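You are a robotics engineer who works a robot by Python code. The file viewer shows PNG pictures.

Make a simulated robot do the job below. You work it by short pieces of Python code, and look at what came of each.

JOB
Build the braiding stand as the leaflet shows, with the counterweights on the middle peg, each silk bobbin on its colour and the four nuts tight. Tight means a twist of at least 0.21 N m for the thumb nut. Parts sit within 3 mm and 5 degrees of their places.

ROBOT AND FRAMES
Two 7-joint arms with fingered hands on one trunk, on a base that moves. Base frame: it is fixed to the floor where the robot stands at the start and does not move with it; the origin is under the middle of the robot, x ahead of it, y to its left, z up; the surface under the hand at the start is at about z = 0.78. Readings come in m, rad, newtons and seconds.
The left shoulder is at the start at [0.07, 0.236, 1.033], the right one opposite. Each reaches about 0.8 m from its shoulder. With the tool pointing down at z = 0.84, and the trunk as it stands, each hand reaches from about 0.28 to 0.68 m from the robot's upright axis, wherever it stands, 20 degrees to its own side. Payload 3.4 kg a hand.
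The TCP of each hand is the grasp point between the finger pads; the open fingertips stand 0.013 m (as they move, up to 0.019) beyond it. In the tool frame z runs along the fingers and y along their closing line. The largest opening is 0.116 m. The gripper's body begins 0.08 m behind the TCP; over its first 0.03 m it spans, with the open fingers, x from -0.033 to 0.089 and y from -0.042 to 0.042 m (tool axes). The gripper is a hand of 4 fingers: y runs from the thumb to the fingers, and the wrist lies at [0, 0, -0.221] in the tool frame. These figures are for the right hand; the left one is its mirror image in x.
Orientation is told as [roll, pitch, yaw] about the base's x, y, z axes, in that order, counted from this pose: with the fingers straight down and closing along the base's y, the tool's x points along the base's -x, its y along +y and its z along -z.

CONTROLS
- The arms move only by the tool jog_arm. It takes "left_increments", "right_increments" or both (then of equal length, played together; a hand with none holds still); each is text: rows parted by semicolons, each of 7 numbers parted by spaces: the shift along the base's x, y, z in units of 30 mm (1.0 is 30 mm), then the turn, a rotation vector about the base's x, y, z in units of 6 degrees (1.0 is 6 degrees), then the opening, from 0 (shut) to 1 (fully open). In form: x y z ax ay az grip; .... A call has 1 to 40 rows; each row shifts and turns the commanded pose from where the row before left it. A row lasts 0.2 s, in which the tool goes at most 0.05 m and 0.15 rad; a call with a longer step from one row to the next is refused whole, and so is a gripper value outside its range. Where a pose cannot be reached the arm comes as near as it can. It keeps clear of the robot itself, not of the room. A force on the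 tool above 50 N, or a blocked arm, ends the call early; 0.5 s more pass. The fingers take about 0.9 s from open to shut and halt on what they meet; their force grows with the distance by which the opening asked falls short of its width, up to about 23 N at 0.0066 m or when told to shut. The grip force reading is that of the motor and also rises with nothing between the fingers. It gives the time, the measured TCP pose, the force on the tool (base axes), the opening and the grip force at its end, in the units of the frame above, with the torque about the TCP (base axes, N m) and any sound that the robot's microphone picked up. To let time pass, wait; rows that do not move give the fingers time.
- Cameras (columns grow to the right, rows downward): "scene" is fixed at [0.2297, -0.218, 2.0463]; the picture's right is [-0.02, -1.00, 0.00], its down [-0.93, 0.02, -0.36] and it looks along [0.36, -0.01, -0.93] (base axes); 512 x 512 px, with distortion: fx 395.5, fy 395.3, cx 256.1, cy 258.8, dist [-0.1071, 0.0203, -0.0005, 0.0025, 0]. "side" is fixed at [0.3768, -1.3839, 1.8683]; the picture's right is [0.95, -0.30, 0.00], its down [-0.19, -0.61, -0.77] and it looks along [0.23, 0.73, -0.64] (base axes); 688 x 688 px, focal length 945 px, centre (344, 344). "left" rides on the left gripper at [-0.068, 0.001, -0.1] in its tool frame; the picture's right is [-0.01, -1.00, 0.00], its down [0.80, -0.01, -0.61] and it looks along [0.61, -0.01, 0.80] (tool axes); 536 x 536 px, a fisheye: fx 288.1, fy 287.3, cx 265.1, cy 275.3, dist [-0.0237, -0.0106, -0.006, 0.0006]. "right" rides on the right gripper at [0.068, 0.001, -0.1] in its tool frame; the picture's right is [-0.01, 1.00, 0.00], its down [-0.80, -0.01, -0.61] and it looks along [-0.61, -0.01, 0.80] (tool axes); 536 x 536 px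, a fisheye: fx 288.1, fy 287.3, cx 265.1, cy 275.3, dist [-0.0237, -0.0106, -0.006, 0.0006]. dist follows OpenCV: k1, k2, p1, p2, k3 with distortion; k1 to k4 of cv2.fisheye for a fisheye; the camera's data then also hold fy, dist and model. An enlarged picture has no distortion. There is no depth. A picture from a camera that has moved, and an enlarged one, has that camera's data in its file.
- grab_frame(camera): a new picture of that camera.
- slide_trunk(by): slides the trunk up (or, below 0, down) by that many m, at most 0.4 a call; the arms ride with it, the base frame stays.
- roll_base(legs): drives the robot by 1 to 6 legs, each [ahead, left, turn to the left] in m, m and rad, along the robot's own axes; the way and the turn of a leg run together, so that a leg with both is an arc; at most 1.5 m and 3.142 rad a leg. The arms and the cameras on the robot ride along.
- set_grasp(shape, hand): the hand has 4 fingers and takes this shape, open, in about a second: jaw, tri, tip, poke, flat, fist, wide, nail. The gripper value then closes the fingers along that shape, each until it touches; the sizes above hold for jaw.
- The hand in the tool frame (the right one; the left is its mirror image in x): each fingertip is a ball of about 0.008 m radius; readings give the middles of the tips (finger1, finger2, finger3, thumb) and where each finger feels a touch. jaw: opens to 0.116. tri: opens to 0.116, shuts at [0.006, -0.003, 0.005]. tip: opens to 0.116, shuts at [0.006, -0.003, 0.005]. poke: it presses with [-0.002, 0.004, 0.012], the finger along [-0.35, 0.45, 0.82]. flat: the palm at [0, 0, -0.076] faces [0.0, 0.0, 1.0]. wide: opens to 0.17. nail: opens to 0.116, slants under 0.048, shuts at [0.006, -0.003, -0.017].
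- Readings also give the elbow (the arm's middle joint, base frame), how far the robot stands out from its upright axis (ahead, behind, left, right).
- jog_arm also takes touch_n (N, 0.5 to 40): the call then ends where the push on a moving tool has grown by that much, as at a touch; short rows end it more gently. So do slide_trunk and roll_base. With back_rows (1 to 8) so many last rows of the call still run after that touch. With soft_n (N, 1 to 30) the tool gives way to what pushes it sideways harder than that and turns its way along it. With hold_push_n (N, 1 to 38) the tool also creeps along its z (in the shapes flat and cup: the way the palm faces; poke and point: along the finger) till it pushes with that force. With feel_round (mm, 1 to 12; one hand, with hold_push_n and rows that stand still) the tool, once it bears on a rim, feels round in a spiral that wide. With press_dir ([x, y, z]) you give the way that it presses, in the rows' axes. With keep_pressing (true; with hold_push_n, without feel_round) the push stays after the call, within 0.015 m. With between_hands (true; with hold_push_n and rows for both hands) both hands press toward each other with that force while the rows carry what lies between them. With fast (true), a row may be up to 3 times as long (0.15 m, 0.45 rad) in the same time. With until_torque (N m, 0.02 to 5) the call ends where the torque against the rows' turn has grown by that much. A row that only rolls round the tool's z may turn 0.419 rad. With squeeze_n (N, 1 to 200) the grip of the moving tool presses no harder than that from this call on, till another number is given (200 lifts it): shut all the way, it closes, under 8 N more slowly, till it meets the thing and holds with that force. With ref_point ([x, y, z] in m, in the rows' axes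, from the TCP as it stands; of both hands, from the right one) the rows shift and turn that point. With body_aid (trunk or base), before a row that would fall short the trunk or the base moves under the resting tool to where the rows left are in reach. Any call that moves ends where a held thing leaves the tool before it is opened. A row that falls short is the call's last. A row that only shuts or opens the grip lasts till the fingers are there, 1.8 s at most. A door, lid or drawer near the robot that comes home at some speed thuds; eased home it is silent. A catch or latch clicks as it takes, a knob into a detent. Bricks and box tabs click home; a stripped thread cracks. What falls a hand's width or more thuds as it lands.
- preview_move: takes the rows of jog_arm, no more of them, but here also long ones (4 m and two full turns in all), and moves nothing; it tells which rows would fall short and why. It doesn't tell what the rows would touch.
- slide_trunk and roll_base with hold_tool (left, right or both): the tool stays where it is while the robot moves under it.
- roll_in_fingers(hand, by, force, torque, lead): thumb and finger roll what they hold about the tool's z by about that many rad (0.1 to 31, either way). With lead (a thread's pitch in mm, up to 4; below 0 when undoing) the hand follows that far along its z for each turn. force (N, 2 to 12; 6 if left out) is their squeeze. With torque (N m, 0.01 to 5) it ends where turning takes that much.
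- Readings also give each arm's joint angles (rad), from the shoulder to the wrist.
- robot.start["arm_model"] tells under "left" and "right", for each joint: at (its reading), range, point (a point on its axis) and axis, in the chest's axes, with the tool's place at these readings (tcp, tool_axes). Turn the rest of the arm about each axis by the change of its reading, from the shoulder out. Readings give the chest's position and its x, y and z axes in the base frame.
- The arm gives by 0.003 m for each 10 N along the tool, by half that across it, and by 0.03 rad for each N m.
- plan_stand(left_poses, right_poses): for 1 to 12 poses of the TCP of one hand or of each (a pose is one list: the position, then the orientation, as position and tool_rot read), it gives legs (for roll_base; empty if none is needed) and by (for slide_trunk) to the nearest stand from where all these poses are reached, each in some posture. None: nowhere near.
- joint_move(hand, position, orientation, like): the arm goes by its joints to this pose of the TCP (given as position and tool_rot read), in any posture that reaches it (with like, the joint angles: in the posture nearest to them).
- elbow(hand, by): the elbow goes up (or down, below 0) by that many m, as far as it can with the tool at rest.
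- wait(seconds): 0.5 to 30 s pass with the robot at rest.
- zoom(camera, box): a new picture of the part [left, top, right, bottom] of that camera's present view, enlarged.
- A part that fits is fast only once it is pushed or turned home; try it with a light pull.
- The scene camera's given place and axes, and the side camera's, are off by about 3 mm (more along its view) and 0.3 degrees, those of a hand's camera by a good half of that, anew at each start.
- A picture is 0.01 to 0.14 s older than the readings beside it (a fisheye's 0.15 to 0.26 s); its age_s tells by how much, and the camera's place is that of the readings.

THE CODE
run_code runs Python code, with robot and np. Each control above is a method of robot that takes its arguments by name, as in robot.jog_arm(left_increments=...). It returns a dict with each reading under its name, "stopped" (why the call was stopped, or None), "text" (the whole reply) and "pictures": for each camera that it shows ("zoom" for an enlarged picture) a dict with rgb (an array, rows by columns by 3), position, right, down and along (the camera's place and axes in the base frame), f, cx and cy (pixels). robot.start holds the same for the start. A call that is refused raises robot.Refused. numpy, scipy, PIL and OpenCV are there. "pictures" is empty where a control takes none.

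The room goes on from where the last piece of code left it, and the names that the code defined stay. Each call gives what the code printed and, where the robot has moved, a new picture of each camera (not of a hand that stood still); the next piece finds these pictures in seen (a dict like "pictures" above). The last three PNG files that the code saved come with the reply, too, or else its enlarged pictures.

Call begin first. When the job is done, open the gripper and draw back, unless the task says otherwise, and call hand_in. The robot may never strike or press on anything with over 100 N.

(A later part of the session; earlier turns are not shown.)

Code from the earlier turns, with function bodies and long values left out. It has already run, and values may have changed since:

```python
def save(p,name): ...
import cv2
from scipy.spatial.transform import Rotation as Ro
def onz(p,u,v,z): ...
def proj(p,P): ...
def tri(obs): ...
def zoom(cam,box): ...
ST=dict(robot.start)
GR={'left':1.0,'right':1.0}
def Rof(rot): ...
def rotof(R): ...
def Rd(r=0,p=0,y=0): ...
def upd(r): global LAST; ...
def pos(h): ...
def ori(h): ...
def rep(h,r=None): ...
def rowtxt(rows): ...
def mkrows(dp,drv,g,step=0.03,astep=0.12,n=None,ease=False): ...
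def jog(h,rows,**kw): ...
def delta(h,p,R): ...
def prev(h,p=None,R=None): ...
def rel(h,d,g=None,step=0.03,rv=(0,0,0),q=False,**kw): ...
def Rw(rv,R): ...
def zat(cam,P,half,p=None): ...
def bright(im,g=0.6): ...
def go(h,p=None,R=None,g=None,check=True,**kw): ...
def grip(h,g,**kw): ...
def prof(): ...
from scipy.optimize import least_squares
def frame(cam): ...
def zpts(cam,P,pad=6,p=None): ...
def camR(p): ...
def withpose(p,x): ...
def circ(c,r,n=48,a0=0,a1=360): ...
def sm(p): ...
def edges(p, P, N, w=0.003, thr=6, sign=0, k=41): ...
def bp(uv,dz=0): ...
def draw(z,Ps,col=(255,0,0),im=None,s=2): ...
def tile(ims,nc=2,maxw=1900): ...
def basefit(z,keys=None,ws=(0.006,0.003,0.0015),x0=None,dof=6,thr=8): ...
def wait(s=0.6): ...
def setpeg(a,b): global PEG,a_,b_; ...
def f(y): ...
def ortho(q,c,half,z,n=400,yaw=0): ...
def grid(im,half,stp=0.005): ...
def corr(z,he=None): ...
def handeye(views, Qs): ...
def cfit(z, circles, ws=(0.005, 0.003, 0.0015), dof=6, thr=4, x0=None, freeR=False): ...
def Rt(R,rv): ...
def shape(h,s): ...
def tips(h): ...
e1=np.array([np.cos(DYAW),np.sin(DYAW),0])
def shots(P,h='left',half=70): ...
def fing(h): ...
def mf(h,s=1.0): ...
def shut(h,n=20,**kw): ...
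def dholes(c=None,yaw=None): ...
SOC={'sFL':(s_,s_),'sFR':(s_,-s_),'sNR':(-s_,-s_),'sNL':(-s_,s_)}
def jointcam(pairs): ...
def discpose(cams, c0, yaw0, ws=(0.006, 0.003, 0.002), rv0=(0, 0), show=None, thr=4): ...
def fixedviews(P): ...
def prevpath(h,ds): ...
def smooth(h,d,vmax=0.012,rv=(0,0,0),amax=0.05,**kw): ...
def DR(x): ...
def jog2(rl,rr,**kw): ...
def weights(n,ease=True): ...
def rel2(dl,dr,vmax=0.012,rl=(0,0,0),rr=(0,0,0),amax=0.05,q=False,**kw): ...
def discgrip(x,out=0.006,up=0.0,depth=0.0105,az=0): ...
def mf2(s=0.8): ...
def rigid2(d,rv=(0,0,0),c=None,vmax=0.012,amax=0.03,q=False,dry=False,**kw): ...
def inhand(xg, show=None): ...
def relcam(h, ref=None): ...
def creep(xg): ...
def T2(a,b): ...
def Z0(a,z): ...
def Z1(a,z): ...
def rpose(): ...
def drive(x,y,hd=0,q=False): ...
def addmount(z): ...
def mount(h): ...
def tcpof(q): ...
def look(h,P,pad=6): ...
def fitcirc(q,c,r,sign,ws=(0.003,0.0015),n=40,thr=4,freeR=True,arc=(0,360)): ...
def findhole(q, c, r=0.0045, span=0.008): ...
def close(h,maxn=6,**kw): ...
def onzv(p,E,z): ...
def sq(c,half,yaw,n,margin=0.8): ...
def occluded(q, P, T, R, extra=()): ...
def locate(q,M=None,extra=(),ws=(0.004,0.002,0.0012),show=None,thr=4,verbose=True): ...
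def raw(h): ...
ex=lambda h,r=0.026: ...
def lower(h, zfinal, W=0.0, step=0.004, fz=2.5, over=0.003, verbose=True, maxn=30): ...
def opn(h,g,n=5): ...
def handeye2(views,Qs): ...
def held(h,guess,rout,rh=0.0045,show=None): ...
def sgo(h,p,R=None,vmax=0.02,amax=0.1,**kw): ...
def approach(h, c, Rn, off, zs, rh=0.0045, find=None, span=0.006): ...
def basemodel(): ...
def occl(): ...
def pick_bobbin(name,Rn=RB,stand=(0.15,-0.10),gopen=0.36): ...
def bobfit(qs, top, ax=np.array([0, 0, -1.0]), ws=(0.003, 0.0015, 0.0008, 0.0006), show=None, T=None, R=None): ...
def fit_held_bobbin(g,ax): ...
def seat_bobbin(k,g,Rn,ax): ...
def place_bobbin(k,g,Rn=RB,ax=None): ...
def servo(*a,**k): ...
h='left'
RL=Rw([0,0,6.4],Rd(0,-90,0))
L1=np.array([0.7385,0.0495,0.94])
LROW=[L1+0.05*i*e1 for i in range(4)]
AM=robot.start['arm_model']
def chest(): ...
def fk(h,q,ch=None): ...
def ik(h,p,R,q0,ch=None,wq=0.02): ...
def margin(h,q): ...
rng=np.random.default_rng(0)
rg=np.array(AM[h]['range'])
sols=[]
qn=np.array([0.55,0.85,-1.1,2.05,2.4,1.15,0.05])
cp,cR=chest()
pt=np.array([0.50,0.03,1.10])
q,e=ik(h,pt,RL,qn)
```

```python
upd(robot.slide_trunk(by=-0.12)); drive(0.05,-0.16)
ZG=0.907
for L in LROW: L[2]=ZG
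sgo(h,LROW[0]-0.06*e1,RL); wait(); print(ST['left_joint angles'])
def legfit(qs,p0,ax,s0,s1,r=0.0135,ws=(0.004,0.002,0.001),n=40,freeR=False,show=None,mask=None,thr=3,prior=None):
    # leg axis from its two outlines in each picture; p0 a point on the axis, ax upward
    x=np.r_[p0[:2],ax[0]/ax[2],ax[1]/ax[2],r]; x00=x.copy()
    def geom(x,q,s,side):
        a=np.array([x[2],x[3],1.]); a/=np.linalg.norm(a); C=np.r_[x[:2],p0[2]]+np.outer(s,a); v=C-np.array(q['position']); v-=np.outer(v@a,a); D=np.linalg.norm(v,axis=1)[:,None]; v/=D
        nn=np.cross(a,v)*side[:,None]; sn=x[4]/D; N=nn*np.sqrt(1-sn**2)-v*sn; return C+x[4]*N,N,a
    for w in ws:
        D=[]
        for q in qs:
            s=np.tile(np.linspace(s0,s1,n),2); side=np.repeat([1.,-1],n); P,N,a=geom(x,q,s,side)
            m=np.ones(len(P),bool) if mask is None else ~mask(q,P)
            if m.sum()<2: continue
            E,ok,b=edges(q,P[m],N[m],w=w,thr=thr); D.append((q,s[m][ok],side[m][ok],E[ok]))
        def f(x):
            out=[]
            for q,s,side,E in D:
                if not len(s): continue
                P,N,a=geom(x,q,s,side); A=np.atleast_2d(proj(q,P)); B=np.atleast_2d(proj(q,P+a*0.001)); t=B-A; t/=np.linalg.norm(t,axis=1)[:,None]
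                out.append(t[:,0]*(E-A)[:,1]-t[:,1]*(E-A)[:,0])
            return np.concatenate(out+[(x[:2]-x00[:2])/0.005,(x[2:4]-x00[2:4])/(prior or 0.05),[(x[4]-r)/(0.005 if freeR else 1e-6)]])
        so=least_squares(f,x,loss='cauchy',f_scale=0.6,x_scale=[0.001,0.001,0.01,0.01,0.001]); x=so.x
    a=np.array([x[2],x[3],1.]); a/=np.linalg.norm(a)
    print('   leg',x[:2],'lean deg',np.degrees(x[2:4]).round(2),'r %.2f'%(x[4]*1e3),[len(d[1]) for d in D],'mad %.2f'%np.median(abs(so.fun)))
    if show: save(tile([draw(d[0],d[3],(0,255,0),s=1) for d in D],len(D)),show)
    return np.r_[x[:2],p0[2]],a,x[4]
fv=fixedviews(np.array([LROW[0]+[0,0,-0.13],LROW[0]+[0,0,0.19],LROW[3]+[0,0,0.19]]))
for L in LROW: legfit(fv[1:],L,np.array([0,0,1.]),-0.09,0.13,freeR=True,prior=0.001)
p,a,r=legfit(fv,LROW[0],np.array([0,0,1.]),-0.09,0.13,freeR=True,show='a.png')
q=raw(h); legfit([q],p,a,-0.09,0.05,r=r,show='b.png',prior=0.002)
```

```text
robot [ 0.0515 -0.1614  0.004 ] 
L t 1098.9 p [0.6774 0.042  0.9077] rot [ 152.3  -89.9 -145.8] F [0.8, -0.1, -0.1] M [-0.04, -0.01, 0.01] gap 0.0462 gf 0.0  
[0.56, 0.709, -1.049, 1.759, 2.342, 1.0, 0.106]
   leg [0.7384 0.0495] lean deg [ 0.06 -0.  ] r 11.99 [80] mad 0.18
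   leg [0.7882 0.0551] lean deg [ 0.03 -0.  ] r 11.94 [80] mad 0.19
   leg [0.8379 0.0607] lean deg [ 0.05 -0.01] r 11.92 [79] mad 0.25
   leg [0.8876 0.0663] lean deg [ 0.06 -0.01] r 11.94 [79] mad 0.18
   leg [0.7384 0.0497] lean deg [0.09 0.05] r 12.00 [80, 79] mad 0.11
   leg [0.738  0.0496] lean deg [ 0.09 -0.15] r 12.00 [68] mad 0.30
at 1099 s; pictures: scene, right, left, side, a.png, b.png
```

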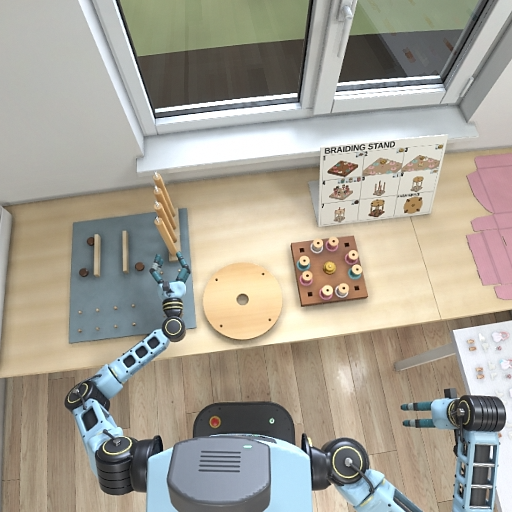

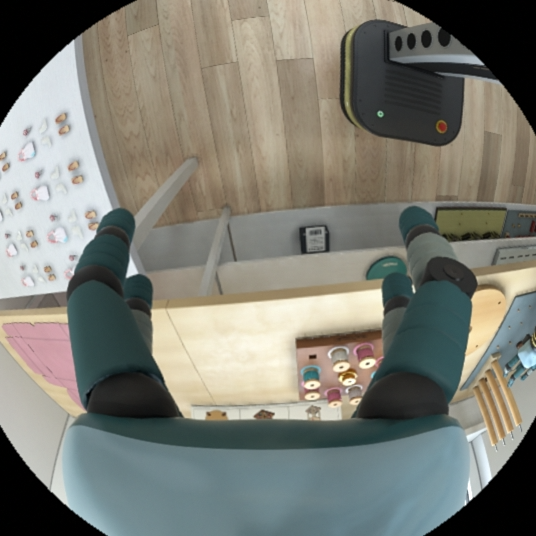

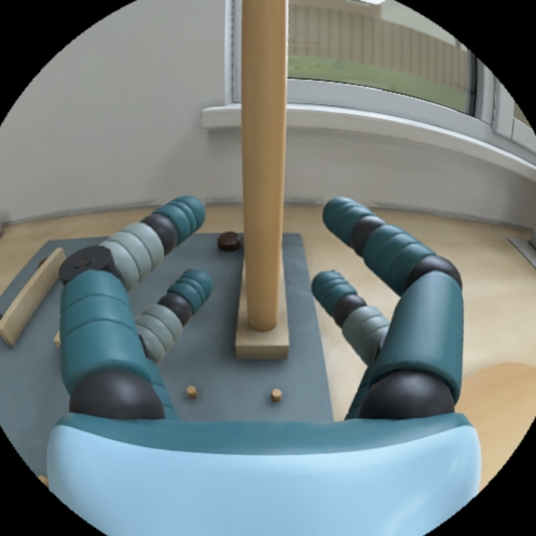

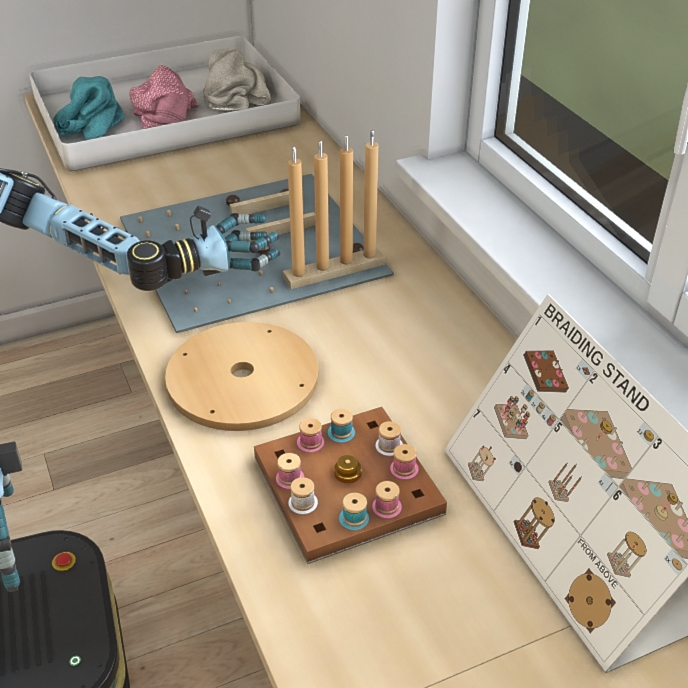

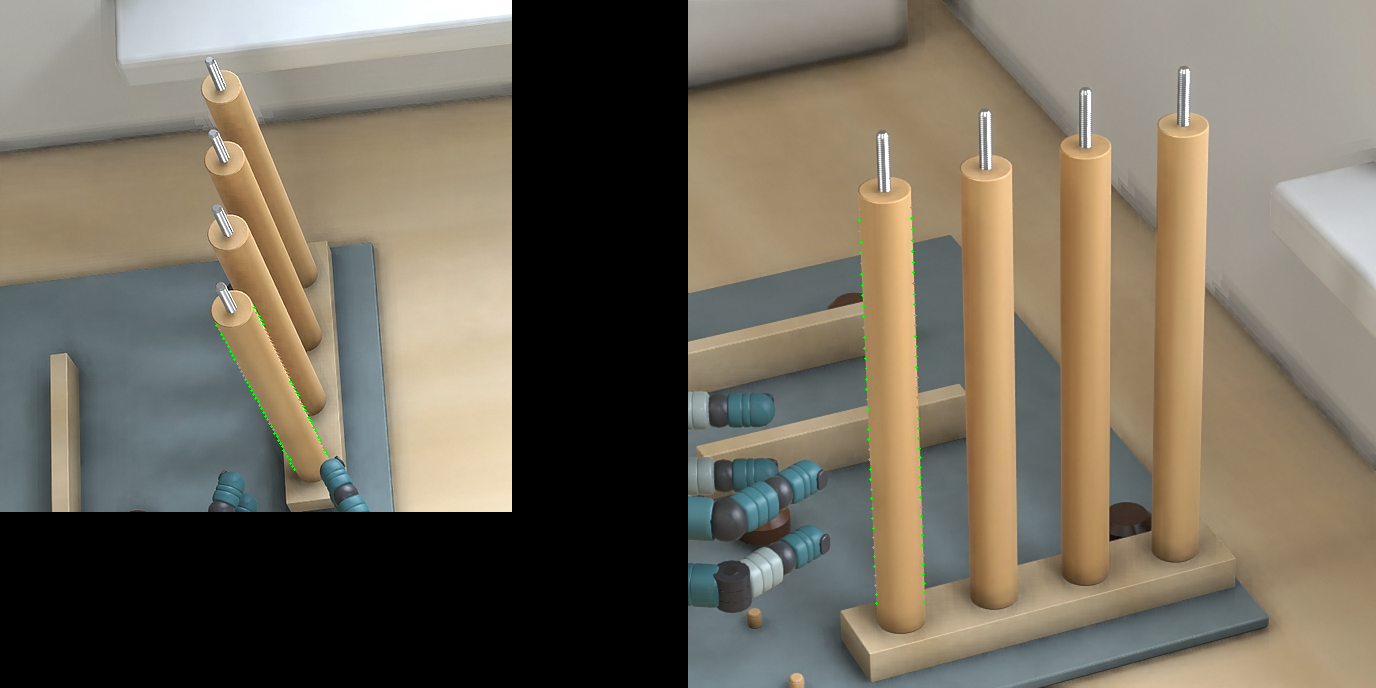

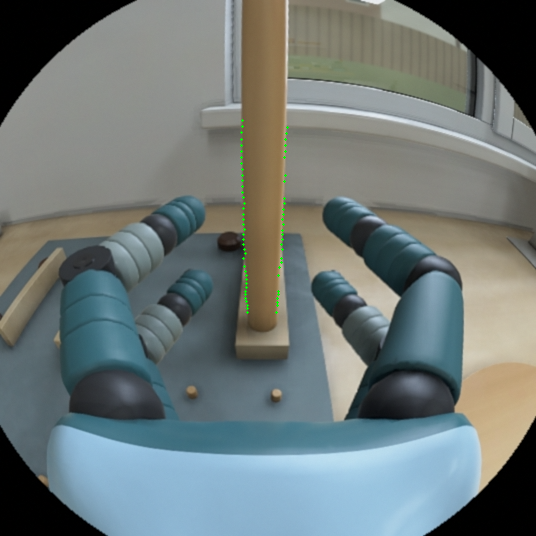

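```python
def hmask(q,P):
    T,R=tcpof(q); return occluded(q,P,T,R) if False else handocc(q,P,T,R)
def fingers(h,T,R,rp=0.0125,rd=0.0105):
    S=[]
    for t in np.array(ST[h+'_fingertips']):
        sg=np.sign(t[1]) or 1; b=np.array([t[0],sg*0.027,-0.085]); v=t-b; dd=np.linalg.norm(v); a=(0.045**2-0.052**2+dd**2)/(2*dd); hh=np.sqrt(max(0.045**2-a*a,0))
        u=v/dd; kn=b+a*u+hh*np.array([0,u[2],-u[1]])*sg
        for s in np.linspace(0,1,10): S+=[(T+R@(b+s*(kn-b)),rp),(T+R@(kn+s*(t-kn)),rd)]
    return S
def hidden(q,P,S,slack=0.0):
    o=np.array(q['position']); d=P-o; L=np.linalg.norm(d,axis=1); d=d/L[:,None]; bad=np.zeros(len(P),bool)
    for c,r in S:
        tt=d@(c-o); bad|=(np.linalg.norm((c-o)-d*tt[:,None],axis=1)<r)&(tt<L+slack)&(tt>0)
    return bad
def handocc(q,P,T,R):
    bad=hidden(q,P,fingers(q['cam'],T,R),0.02); d=P-np.array(q['position']); dc=(d/np.linalg.norm(d,axis=1)[:,None])@camR(q)
    return bad|(dc[:,1]/np.maximum(dc[:,2],1e-3)>0.52)|(dc[:,2]<0.62)
def leg_in_hand(h,guess=None,s0=-0.085,s1=0.085,show=None):
    q=raw(h); T,R=tcpof(q); p0=T+R@(np.array([0,0,0.004]) if guess is None else guess)
    p,a,r=legfit([q],p0,-R[:,0],s0,s1,r=0.012,mask=hmask,show=show,n=60)
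    return R.T@(p-T),R.T@a,T,R
def grab_leg(i):
    h='left'; L=LROW[i]
    sgo(h,L-0.02*e1,RL,vmax=0.012)
    for k in range(3):
        wait(); q=raw(h); T,R=tcpof(q); p,a,r=legfit([q],L*[1,1,0]+[0,0,T[2]],np.array([0,0,1.]),-0.085,0.07,r=0.012,mask=hmask,prior=0.003,n=60)
        d=p-(T+R@[0,0,0.0035]); d[2]=ZG-T[2]; rv=np.degrees(Ro.from_matrix(RL@R.T).as_rotvec()); print('   move',(d*1e3).round(1),rv.round(2))
        if k>0 and np.linalg.norm(d[:2])<0.0008: break
        r=rel(h,d,step=0.005,rv=rv*(np.linalg.norm(rv)>0.4),q=True,touch_n=4)
        assert not r['stopped']
    close(h,squeeze_n=20); print(LAST['left_mean force'],ST['left_moment'])
grab_leg(0)
for i in range(4):
    r=rel(h,[0,0,0.007],step=0.0035,q=True,touch_n=8); print(mf(h,0.6),ST['left_moment'])
    if r['stopped']: break
leg_in_hand(h)
q=look(h,np.vstack([circ(pos(h)+[0,0,-0.10],0.022)[0],circ(pos(h)+[0,0,-0.13],0.022)[0]]))
save(tile([q['rgb'],cv2.resize(zat('side',pos(h)+[0,0,-0.11],30)['rgb'],(536,536)),cv2.resize(zat('scene',pos(h)+[0,0,-0.11],22)['rgb'],(536,536))],3),'a.png')
```

```text
L t 1101.2 p [0.7198 0.0487 0.9038] rot [102.7 -89.8 -96.3] F [0.7, 0.1, 0.0] M [0.02, 0.02, -0.03] gap 0.0462 gf 0.1  
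   leg [0.7437 0.0502] lean deg [0.85 0.04] r 12.00 [108] mad 0.27
   move [20.5  1.6  1.8] [-0.18 -0.07  0.13]
   leg [0.7411 0.0496] lean deg [0.97 0.11] r 12.00 [113] mad 0.30
   move [-1.1 -0.3 -1.5] [-0.13  0.04  0.16]
   leg [0.7418 0.05  ] lean deg [0.9  0.06] r 12.00 [116] mad 0.33
   move [-0.2  0.2 -0.5] [-0.16  0.02  0.13]
   tips [[-0.0189, 0.0047, 0.0007], [0.019, 0.0047, 0.0012], [0.0182, -0.0055, 0.0008], [-0.0184, -0.0063, 0.0014]] touch [None, [0.0183, 0.0115, -0.016], [0.019, -0.0103, -0.0167], None] gap 0.0092 gf 20.1
[3.08, -0.07, -0.25] [-0.05, -0.05, 0.04]
[ 2.31 -0.28 -1.05] [-0.03, -0.1, -0.01]
[ 2.34 -0.05 -0.7 ] [-0.01, -0.05, 0.04]
[ 0.79  0.   -0.61] [0.01, -0.03, 0.0]
[ 0.6   0.11 -0.55] [-0.01, -0.02, 0.03]
   leg [0.7208 0.0491] lean deg [ 0.67 -1.35] r 12.00 [59] mad 0.45
at 1117 s; pictures: scene, left, side, a.png
```

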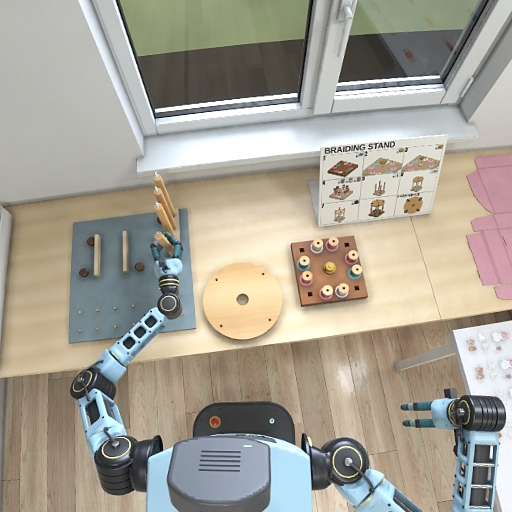

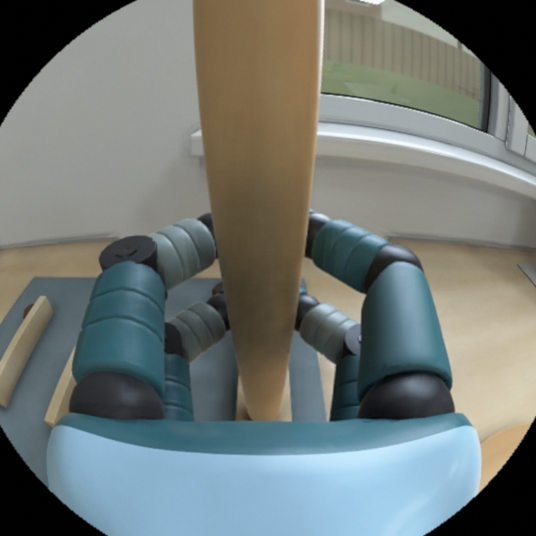

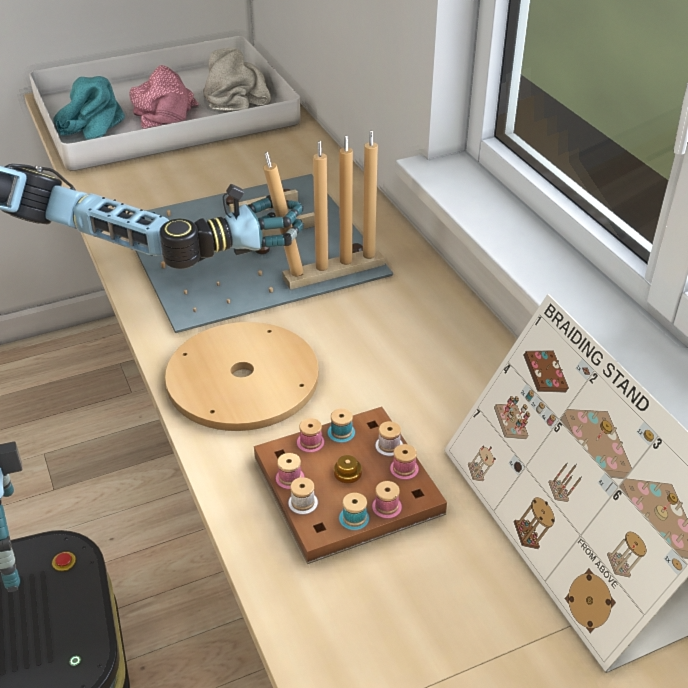

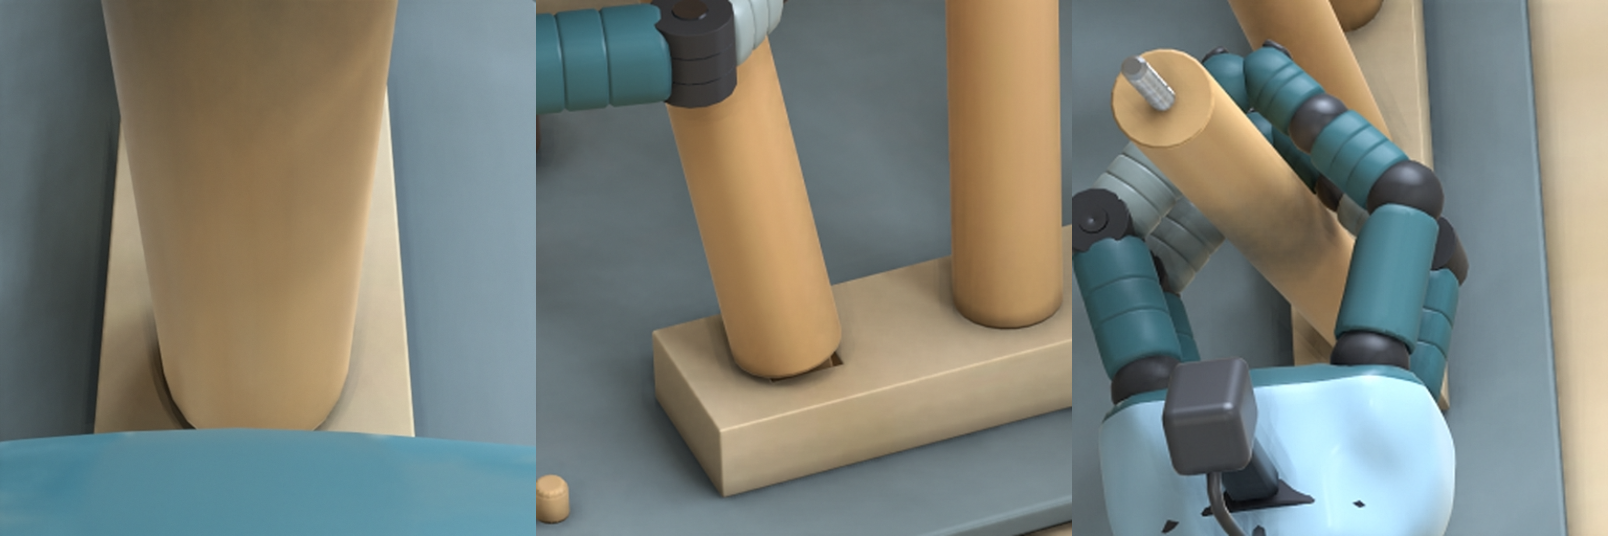

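```python
fing(h)
fv=fixedviews(np.array([LROW[0]+[0,0,-0.13],LROW[0]+[-0.06,0,0.19],LROW[0]+[0.05,0,0.0]]))
def fmask(q,P): return hidden(q,P,fingers(h,pos(h),ori(h))+[(pos(h)+ori(h)@[0,0,-0.11],0.05)],0.02)
p,a,r=legfit(fv,np.array([0.719,0.047,0.907]),np.array([-0.19,-0.02,1.]),-0.08,0.13,r=0.012,ws=(0.008,0.004,0.002,0.001),mask=fmask,show='a.png')
print(p,a,pos(h),(p-pos(h))@ori(h))
for z_ in(0.79,0.806,pos(h)[2]-0.019,pos(h)[2]+0.019): print(z_,p+a*(z_-p[2])/a[2])
```

```text
tips [[-0.0189, 0.0047, 0.0007], [0.019, 0.0047, 0.0012], [0.0182, -0.0055, 0.0008], [-0.0184, -0.0063, 0.0014]] touch [None, [0.0188, 0.0103, -0.0162], [0.0185, -0.01, -0.0167], None] gap 0.0081 gf 20.2
   leg [0.7182 0.048 ] lean deg [-10.09  -0.55] r 12.00 [53, 55] mad 0.19
[0.7182 0.048  0.907 ] [-0.1733 -0.0095  0.9848] [0.741  0.0506 0.9351] [ 0.0281 -0.0001 -0.023 ]
0.79 [0.7388 0.0492 0.79  ]
0.806 [0.736 0.049 0.806]
0.9161 [0.7166 0.048  0.9161]
0.9541000000000001 [0.7099 0.0476 0.9541]
at 1119 s; pictures: a.png
```

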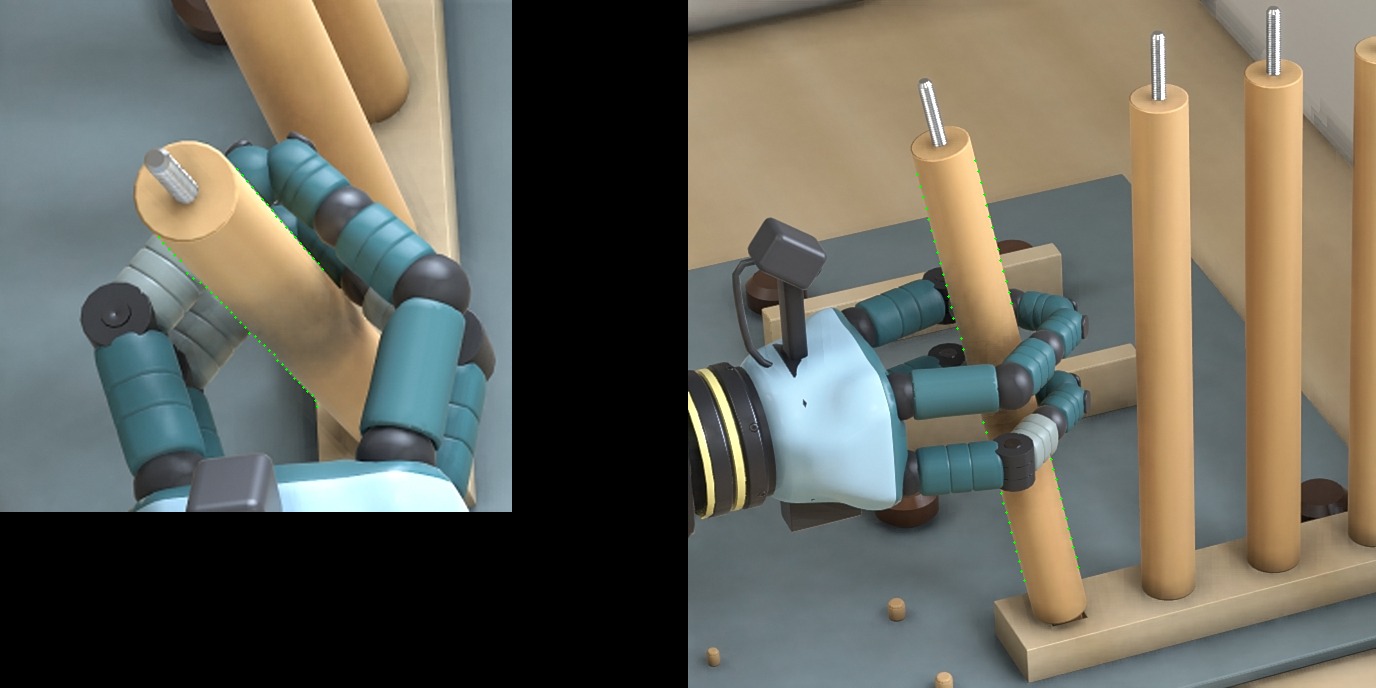

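```python
for i in range(4):
    r=rel(h,0.0048*e1+[0,0,-0.001],step=0.002,q=True,touch_n=4); F=mf(h,0.6); print(F); fing(h)
    fv=fixedviews(np.array([LROW[0]+[0,0,-0.13],LROW[0]+[-0.06,0,0.19],LROW[0]+[0.05,0,0.0]]))
    pg=p+0.003*e1; ag=(pg-np.array([0.7385,0.0495,0.795])); 
    p,a,r_=legfit(fv,pg,ag,-0.08,0.13,r=0.012,ws=(0.008,0.004,0.002,0.001),mask=fmask,show='a.png')
    if r['stopped']: break
```

```text
[-0.05 -0.26 -0.38]
   tips [[-0.0188, 0.0052, 0.0037], [0.0198, 0.0041, 0.0043], [0.0191, -0.0055, 0.0042], [-0.0175, -0.0052, 0.0031]] touch None gap 0.0 gf 19.8
   leg [0.7192 0.0481] lean deg [-9.55 -0.51] r 12.00 [52, 57] mad 0.12
[-0.02  0.62  0.05]
   tips [[-0.0188, 0.0052, 0.0037], [0.0198, 0.0041, 0.0043], [0.0191, -0.0055, 0.0042], [-0.0175, -0.0052, 0.0031]] touch None gap 0.0 gf 19.8
   leg [0.7192 0.0481] lean deg [-9.54 -0.48] r 12.00 [48, 56] mad 0.15
[-0.27  0.2  -0.3 ]
   tips [[-0.0188, 0.0052, 0.0037], [0.0198, 0.0041, 0.0043], [0.0191, -0.0055, 0.0042], [-0.0175, -0.0052, 0.0031]] touch None gap 0.0 gf 20.4
   leg [0.7192 0.048 ] lean deg [-9.54 -0.46] r 12.00 [50, 55] mad 0.12
[ 0.26 -0.11 -0.1 ]
   tips [[-0.0188, 0.0052, 0.0037], [0.0198, 0.0041, 0.0043], [0.0191, -0.0055, 0.0042], [-0.0175, -0.0052, 0.0031]] touch None gap 0.0 gf 20.1
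   leg [0.7192 0.0481] lean deg [-9.55 -0.46] r 12.00 [46, 58] mad 0.12
at 1128 s; pictures: scene, left, side, a.png
```

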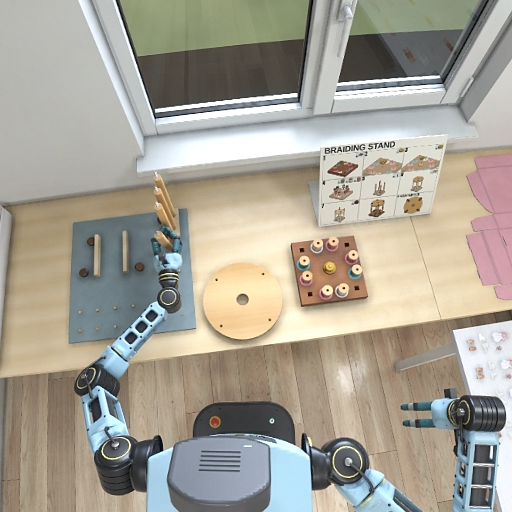

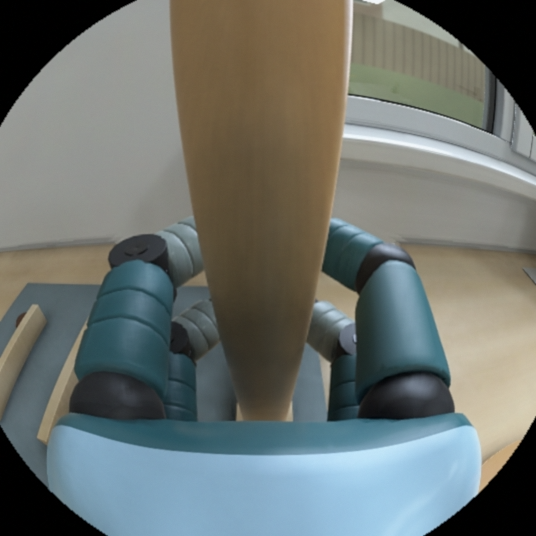

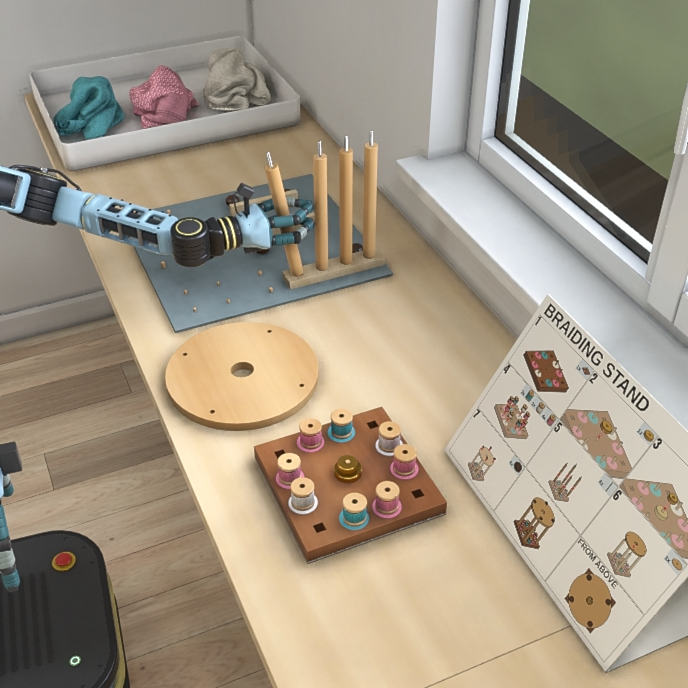

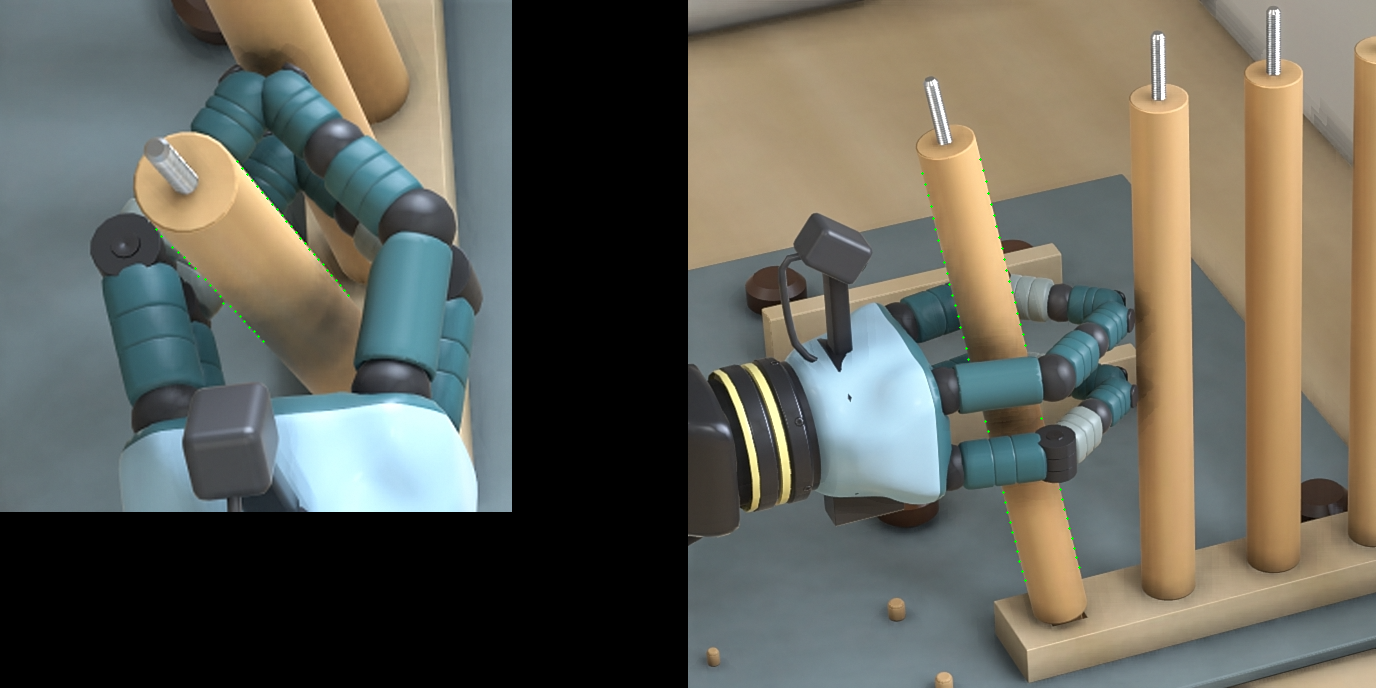

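```python
rel(h,-0.006*e1,q=True); opn(h,0.42)
def Rleg(a,yaw=6.4):
    x=-np.array(a)/np.linalg.norm(a); z=np.array([np.cos(np.radians(yaw)),np.sin(np.radians(yaw)),0]); z=z-x*(z@x); z/=np.linalg.norm(z); return np.c_[x,np.cross(z,x),z]
sgo(h,p-0.03*e1+[0,0,0.005],Rleg(a),vmax=0.008); wait()
def legviews(L): return fixedviews(np.array([L+[0,0,-0.13],L+[-0.06,0,0.19],L+[0.05,0,0.0]]))
p,a,r_=legfit(legviews(LROW[0]),p,a,-0.08,0.13,r=0.012,mask=fmask)
def avgpose(h):
    q=raw(h); T,R=tcpof(q); return (T+pos(h))/2,R
def centre_on(p,Rn,zoff=0.004,n=3):
    for k in range(n):
        wait(); T,R=avgpose(h); d=p-(T+R@[0,0,zoff]); rv=np.degrees(Ro.from_matrix(Rn@R.T).as_rotvec()); print('   move',(d*1e3).round(1),rv.round(2))
        if k>0 and np.linalg.norm(d)<0.0009: break
        r=rel(h,d,step=0.005,rv=rv*(np.linalg.norm(rv)>0.5),q=True,touch_n=4); assert not r['stopped']
def contact_off(n=4):
    D=[]
    for i in range(n):
        wait(0.5); t=LAST.get(h+'_touch') or [None]*4; tp=ST[h+'_fingertips']
        D.append([np.nan if t[j] is None else t[j][2]-tp[j][2] for j in range(4)])
    D=np.nanmean(np.array(D),0)*1e3; print('   contact ahead of tip centres (mm)',D.round(1),'tips z',[x[2] for x in tp]); return D
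centre_on(p,Rleg(a))
close(h,squeeze_n=4); contact_off(); print(LAST['left_mean force'])
p2,a2,r_=legfit(legviews(LROW[0]),p,a,-0.08,0.13,r=0.012,mask=fmask,show='a.png'); print((p2-pos(h))@ori(h),a2@ori(h))
```

```text
L t 1133.9 p [0.6883 0.0444 0.9117] rot [-175.3  -80.5 -178.2] F [0.1, 0.0, 0.4] M [0.01, 0.02, -0.01] gap 0.0473 gf 0.1  
   leg [0.7192 0.0481] lean deg [-9.55 -0.49] r 12.00 [74, 71] mad 0.11
   move [26.6  3.1 -5.2] [ 0.27  0.21 -0.02]
   move [-1.   1.   0.4] [ 0.29  0.18 -0.03]
   move [-0.1  0.   0.3] [ 0.23  0.15 -0.09]
   tips [[-0.0194, 0.0191, 0.0044], [0.0191, 0.0193, 0.0052], [0.0186, -0.017, 0.0039], [-0.0187, -0.0161, 0.0046]] touch [[-0.0193, 0.0132, 0.005], [0.0182, 0.0126, 0.0051], [0.0189, -0.0111, 0.0048], [-0.0182, -0.011, 0.0055]] gap 0.0178 gf 4.2
   contact ahead of tip centres (mm) [0.8 0.1 1.3 0.3] tips z [0.0044, 0.0052, 0.0039, 0.0046]
[0.05, 0.53, 0.18]
   leg [0.719  0.0498] lean deg [-9.69  0.41] r 12.00 [55, 62] mad 0.09
[-0.0008  0.0007  0.0039] [-0.9999  0.0136  0.0017]
at 1144 s; pictures: scene, left, side, a.png
```

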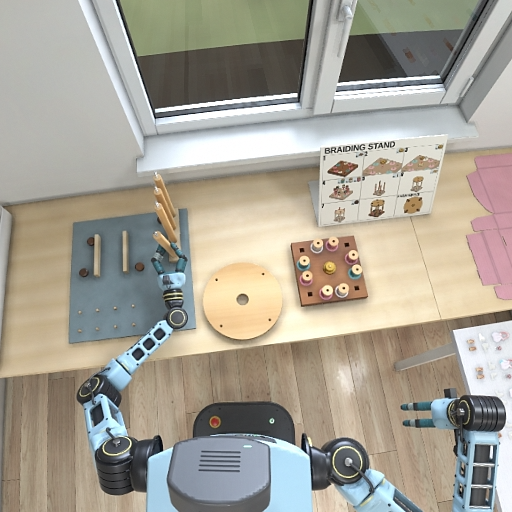

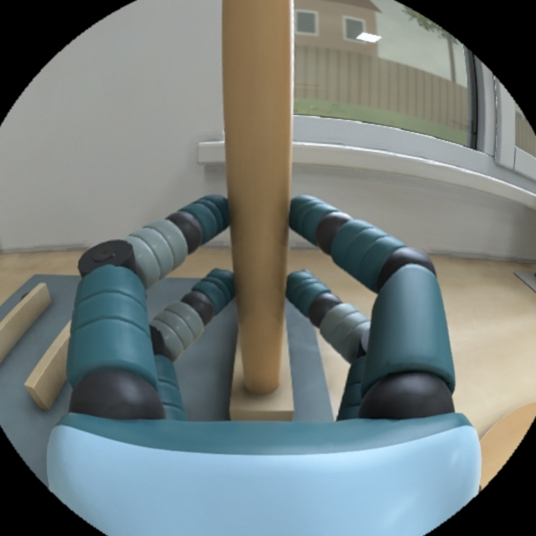

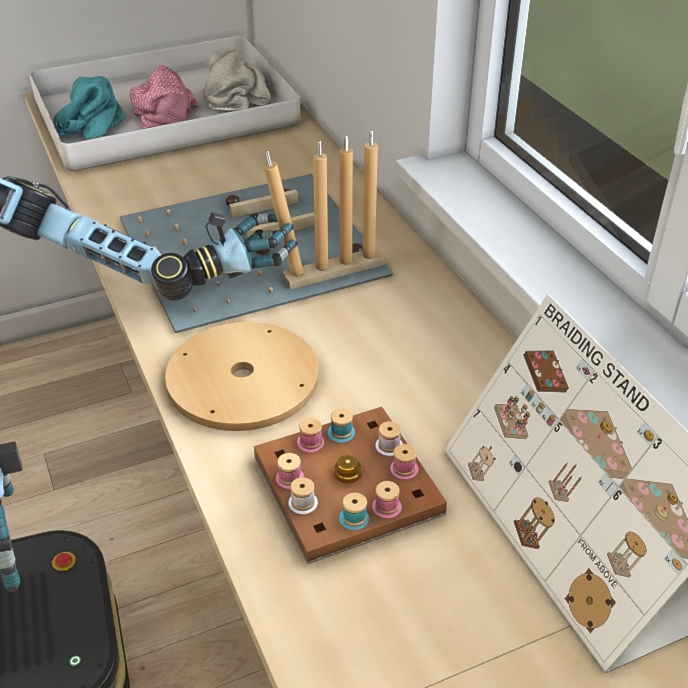

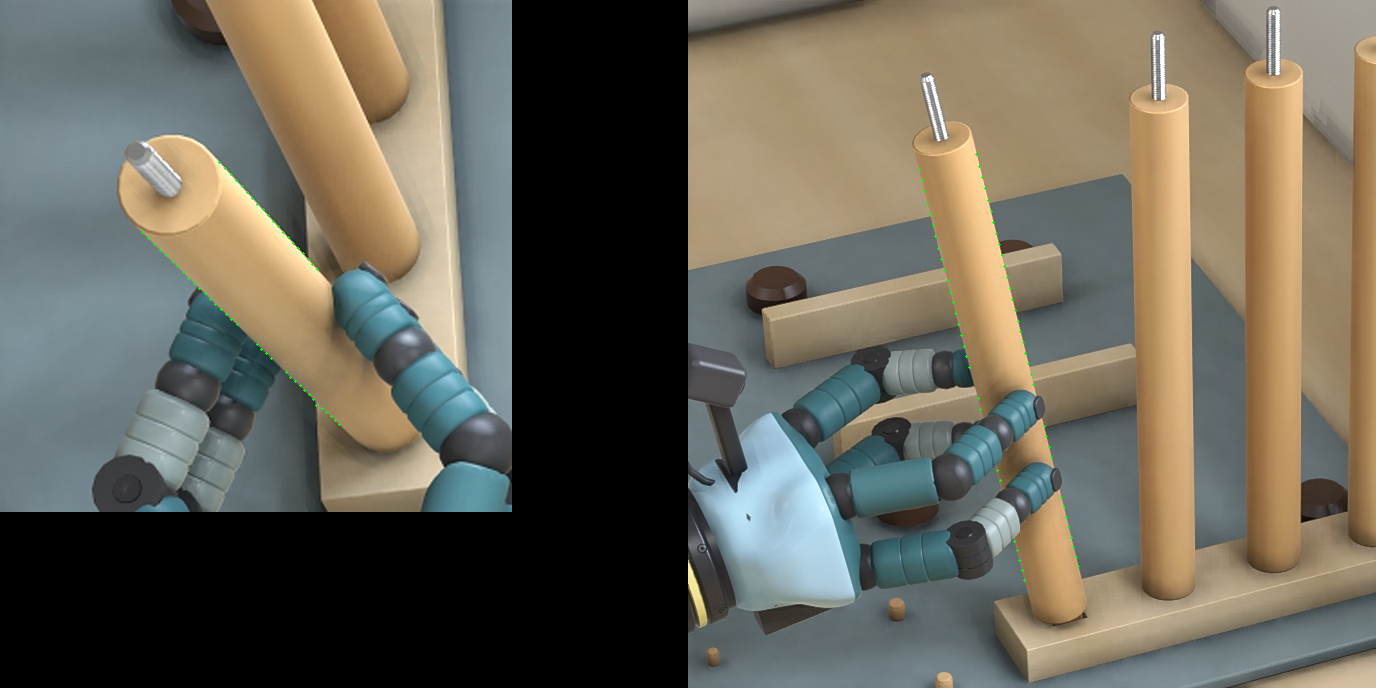

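```python
close(h,squeeze_n=10); contact_off()
def pivot(h,c,rv,d=(0,0,0),amax=0.02,**kw):
    rv=np.radians(rv); d=np.array(d,float); n=int(np.ceil(max(np.linalg.norm(rv)/amax,np.linalg.norm(d)/0.005,1))); s=np.linspace(0,1,n+1); P=pos(h)
    T=[c+Ro.from_rotvec(rv*k).apply(P-c)+d*k for k in s]
    r=jog(h,[list((T[i+1]-T[i])/0.03)+list(np.degrees(rv)/n/6)+[GR[h]] for i in range(n)],**kw); rep(h); return r
v=np.cross(a2,[0,0,1.]); v=v/np.linalg.norm(v)*np.degrees(np.arccos(a2[2]))
pivot(h,np.array([0.7245,0.048,0.806]),v,d=[0.0015,0,0.002],touch_n=5); print(mf(h)); contact_off(2)
p,a,r_=legfit(legviews(LROW[0]),LROW[0],np.array([0,0,1.]),-0.08,0.13,r=0.012,mask=fmask); print((p-pos(h))@ori(h),a@ori(h))
for i in range(5):
    r=rel(h,[0,0,0.007],step=0.0035,q=True,touch_n=4); print(mf(h,0.6),ST['left_moment'])
    if r['stopped']: break
contact_off(2)
p,a,r_=legfit(legviews(LROW[0]+[0,0,0.035]),p+[0,0,0.035],a,-0.08,0.13,r=0.012,mask=fmask); print((p-pos(h))@ori(h),a@ori(h))
q=look(h,np.vstack([circ(pos(h)+[0,0,-0.10],0.022)[0],circ(pos(h)+[0,0,-0.13],0.022)[0]]))
save(tile([q['rgb'],cv2.resize(zat('side',pos(h)+[0,0,-0.11],22)['rgb'],(536,536)),cv2.resize(zat('scene',pos(h)+[0,0,-0.11],18)['rgb'],(536,536))],3),'a.png')
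```

```text
tips [[-0.0189, 0.0192, 0.0041], [0.0194, 0.0178, 0.0053], [0.0186, -0.017, 0.0039], [-0.0187, -0.0161, 0.0046]] touch [[-0.0187, 0.0131, 0.0035], [0.0187, 0.0129, 0.0037], [0.0189, -0.0108, 0.0039], [-0.0179, -0.0102, 0.0032]] gap 0.0176 gf 10.2
   contact ahead of tip centres (mm) [ 0.3 -1.4  0.3 -0.8] tips z [0.0041, 0.0053, 0.0039, 0.0046]
L t 1149.9 p [0.7332 0.0468 0.9074] rot [ 94.8 -89.1 -88.4] F [-0.3, -0.7, -1.0] M [0.05, 0.0, -0.01] gap 0.0171 gf 10.1  
[ 0.12  0.13 -0.63]
   contact ahead of tip centres (mm) [-0.6 -1.  -1.4 -1. ] tips z [0.0042, 0.0053, 0.0039, 0.0046]
   leg [0.7349 0.0486] lean deg [-0.62  0.23] r 12.00 [48, 59] mad 0.16
[0.0004 0.0016 0.0019] [-0.9997  0.022  -0.0093]
[-0.04  0.1  -1.03] [0.01, 0.0, 0.02]
[-0.02  0.22 -0.5 ] [-0.01, 0.03, -0.02]
[-0.26  0.34 -0.67] [-0.01, -0.01, 0.01]
[ 0.05 -0.2  -1.24] [0.01, 0.04, 0.0]
[-0.18 -0.08 -0.6 ] [-0.02, 0.0, 0.01]
   contact ahead of tip centres (mm) [-0.5 -1.4 -0.9 -1.1] tips z [0.0042, 0.0058, 0.0039, 0.0046]
   leg [0.7338 0.0494] lean deg [-0.18  0.58] r 12.00 [48, 58] mad 0.16
[0.0017 0.0011 0.0005] [-0.9997  0.0252 -0.0016]
at 1160 s; pictures: scene, left, side, a.png
```

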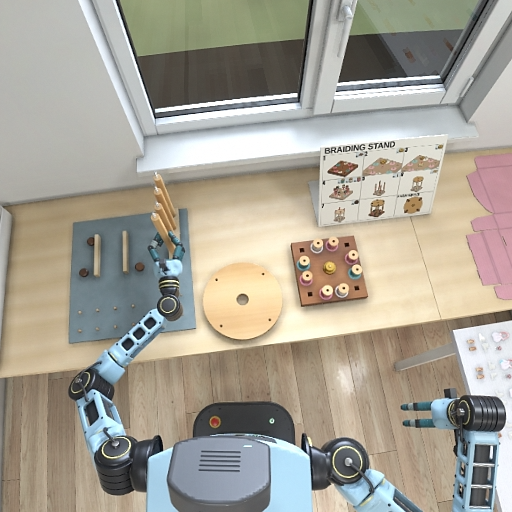

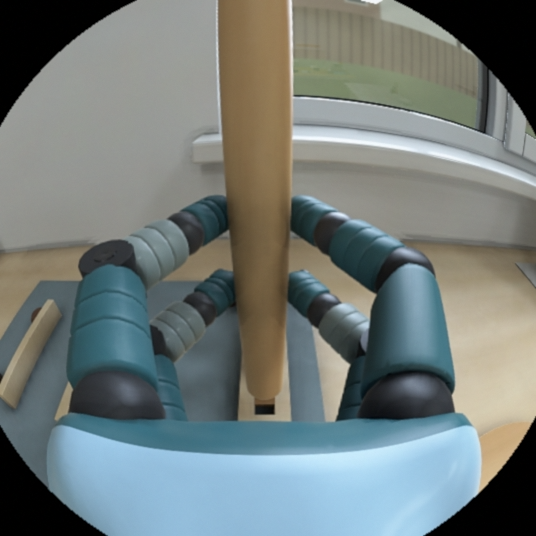

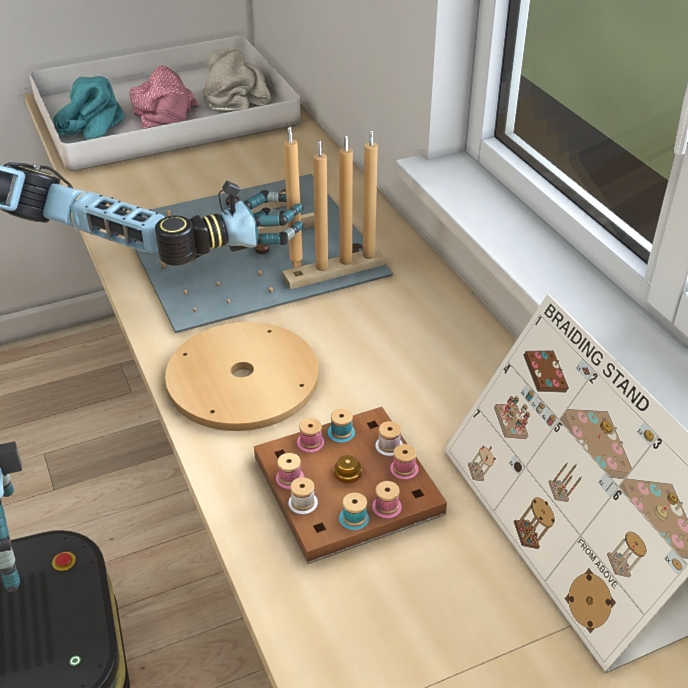

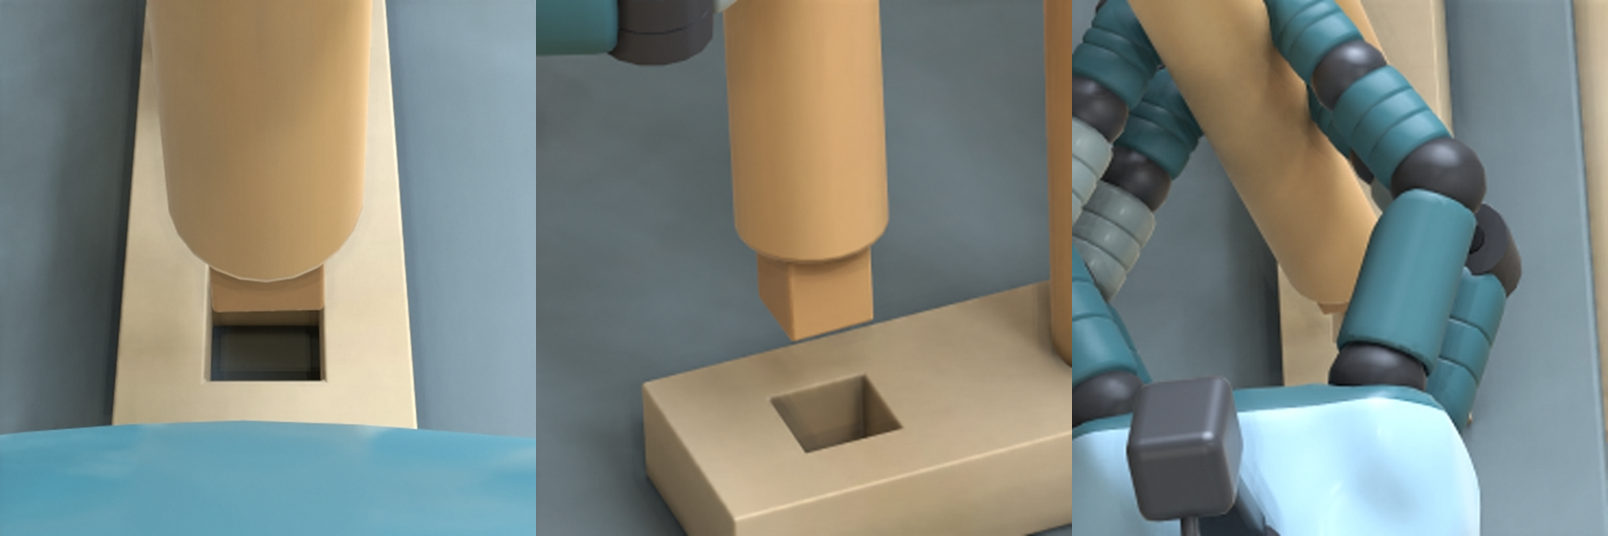

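```python
def leg_hand(g=None,ga=None,show=None):
    g=np.array([0,0,0.002]) if g is None else g; ga=np.array([-1.,0,0]) if ga is None else ga
    P=pos(h); R=ori(h); qs=[]
    for s0,s1 in[(-0.10,-0.03),(0.03,0.075)]:
        qs.append(look(h,np.vstack([circ(P+R@(g+ga*s0),0.016)[0],circ(P+R@(g+ga*s1),0.016)[0]])))
    T,R=tcpof(qs[0]); qs[1]['position']=qs[0]['position']
    for k in('right','down','along'): qs[1][k]=qs[0][k]
    p,a,r=legfit(qs,T+R@g,R@ga,-0.098,0.10,r=0.012,mask=hmask,show=show,n=100,ws=(0.003,0.001,0.0005),thr=2)
    g=R.T@(p-T); ga=R.T@a; g=g-ga*g[0]/ga[0]
    print('   in hand',(g*1e3).round(2),'foot',((g-ga*0.12)*1e3).round(2)); return g,ga
g,ga=leg_hand(show='a.png')
for i in range(2):
    smooth(h,-0.02*e1+[0,0,0.01],0.01); smooth(h,0.02*e1+[0,0,-0.01],0.01); wait(); g,ga=leg_hand(g,ga)
contact_off(2)
```

```text
leg [0.7345 0.0486] lean deg [-0.42  0.37] r 12.00 [68, 47] mad 0.24
   in hand [0.   0.92 1.79] foot [119.97  -1.9    2.36]
L t 1161.4 p [0.7138 0.0469 0.9543] rot [ 89.1 -89.2 -82.7] F [0.4, -0.1, -1.7] M [-0.03, 0.06, 0.0] gap 0.0173 gf 10.1  
L t 1162.5 p [0.7316 0.0476 0.9435] rot [ 94.5 -89.1 -88. ] F [0.2, -0.6, -1.2] M [0.01, -0.01, 0.01] gap 0.0173 gf 10.2  
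   leg [0.7334 0.0495] lean deg [-0.31  0.53] r 12.00 [70, 49] mad 0.32
   in hand [0.   0.9  1.65] foot [119.96  -1.98   2.09]
L t 1164.3 p [0.7139 0.0448 0.9544] rot [ 89.  -89.1 -82.7] F [-0.1, -0.5, -0.3] M [0.01, 0.04, -0.01] gap 0.0173 gf 10.0  
L t 1165.5 p [0.7344 0.0484 0.9433] rot [ 92.1 -89.1 -85.8] F [0.4, 0.0, -0.5] M [-0.01, 0.01, -0.01] gap 0.0174 gf 10.2  
   leg [0.7344 0.0499] lean deg [-0.05  0.39] r 12.00 [69, 49] mad 0.30
   in hand [0.   0.94 1.56] foot [119.97  -1.87   1.57]
   contact ahead of tip centres (mm) [-0.1 -2.  -0.5 -0.3] tips z [0.0042, 0.0058, 0.0039, 0.0046]
at 1167 s; pictures: scene, side, a.png
```

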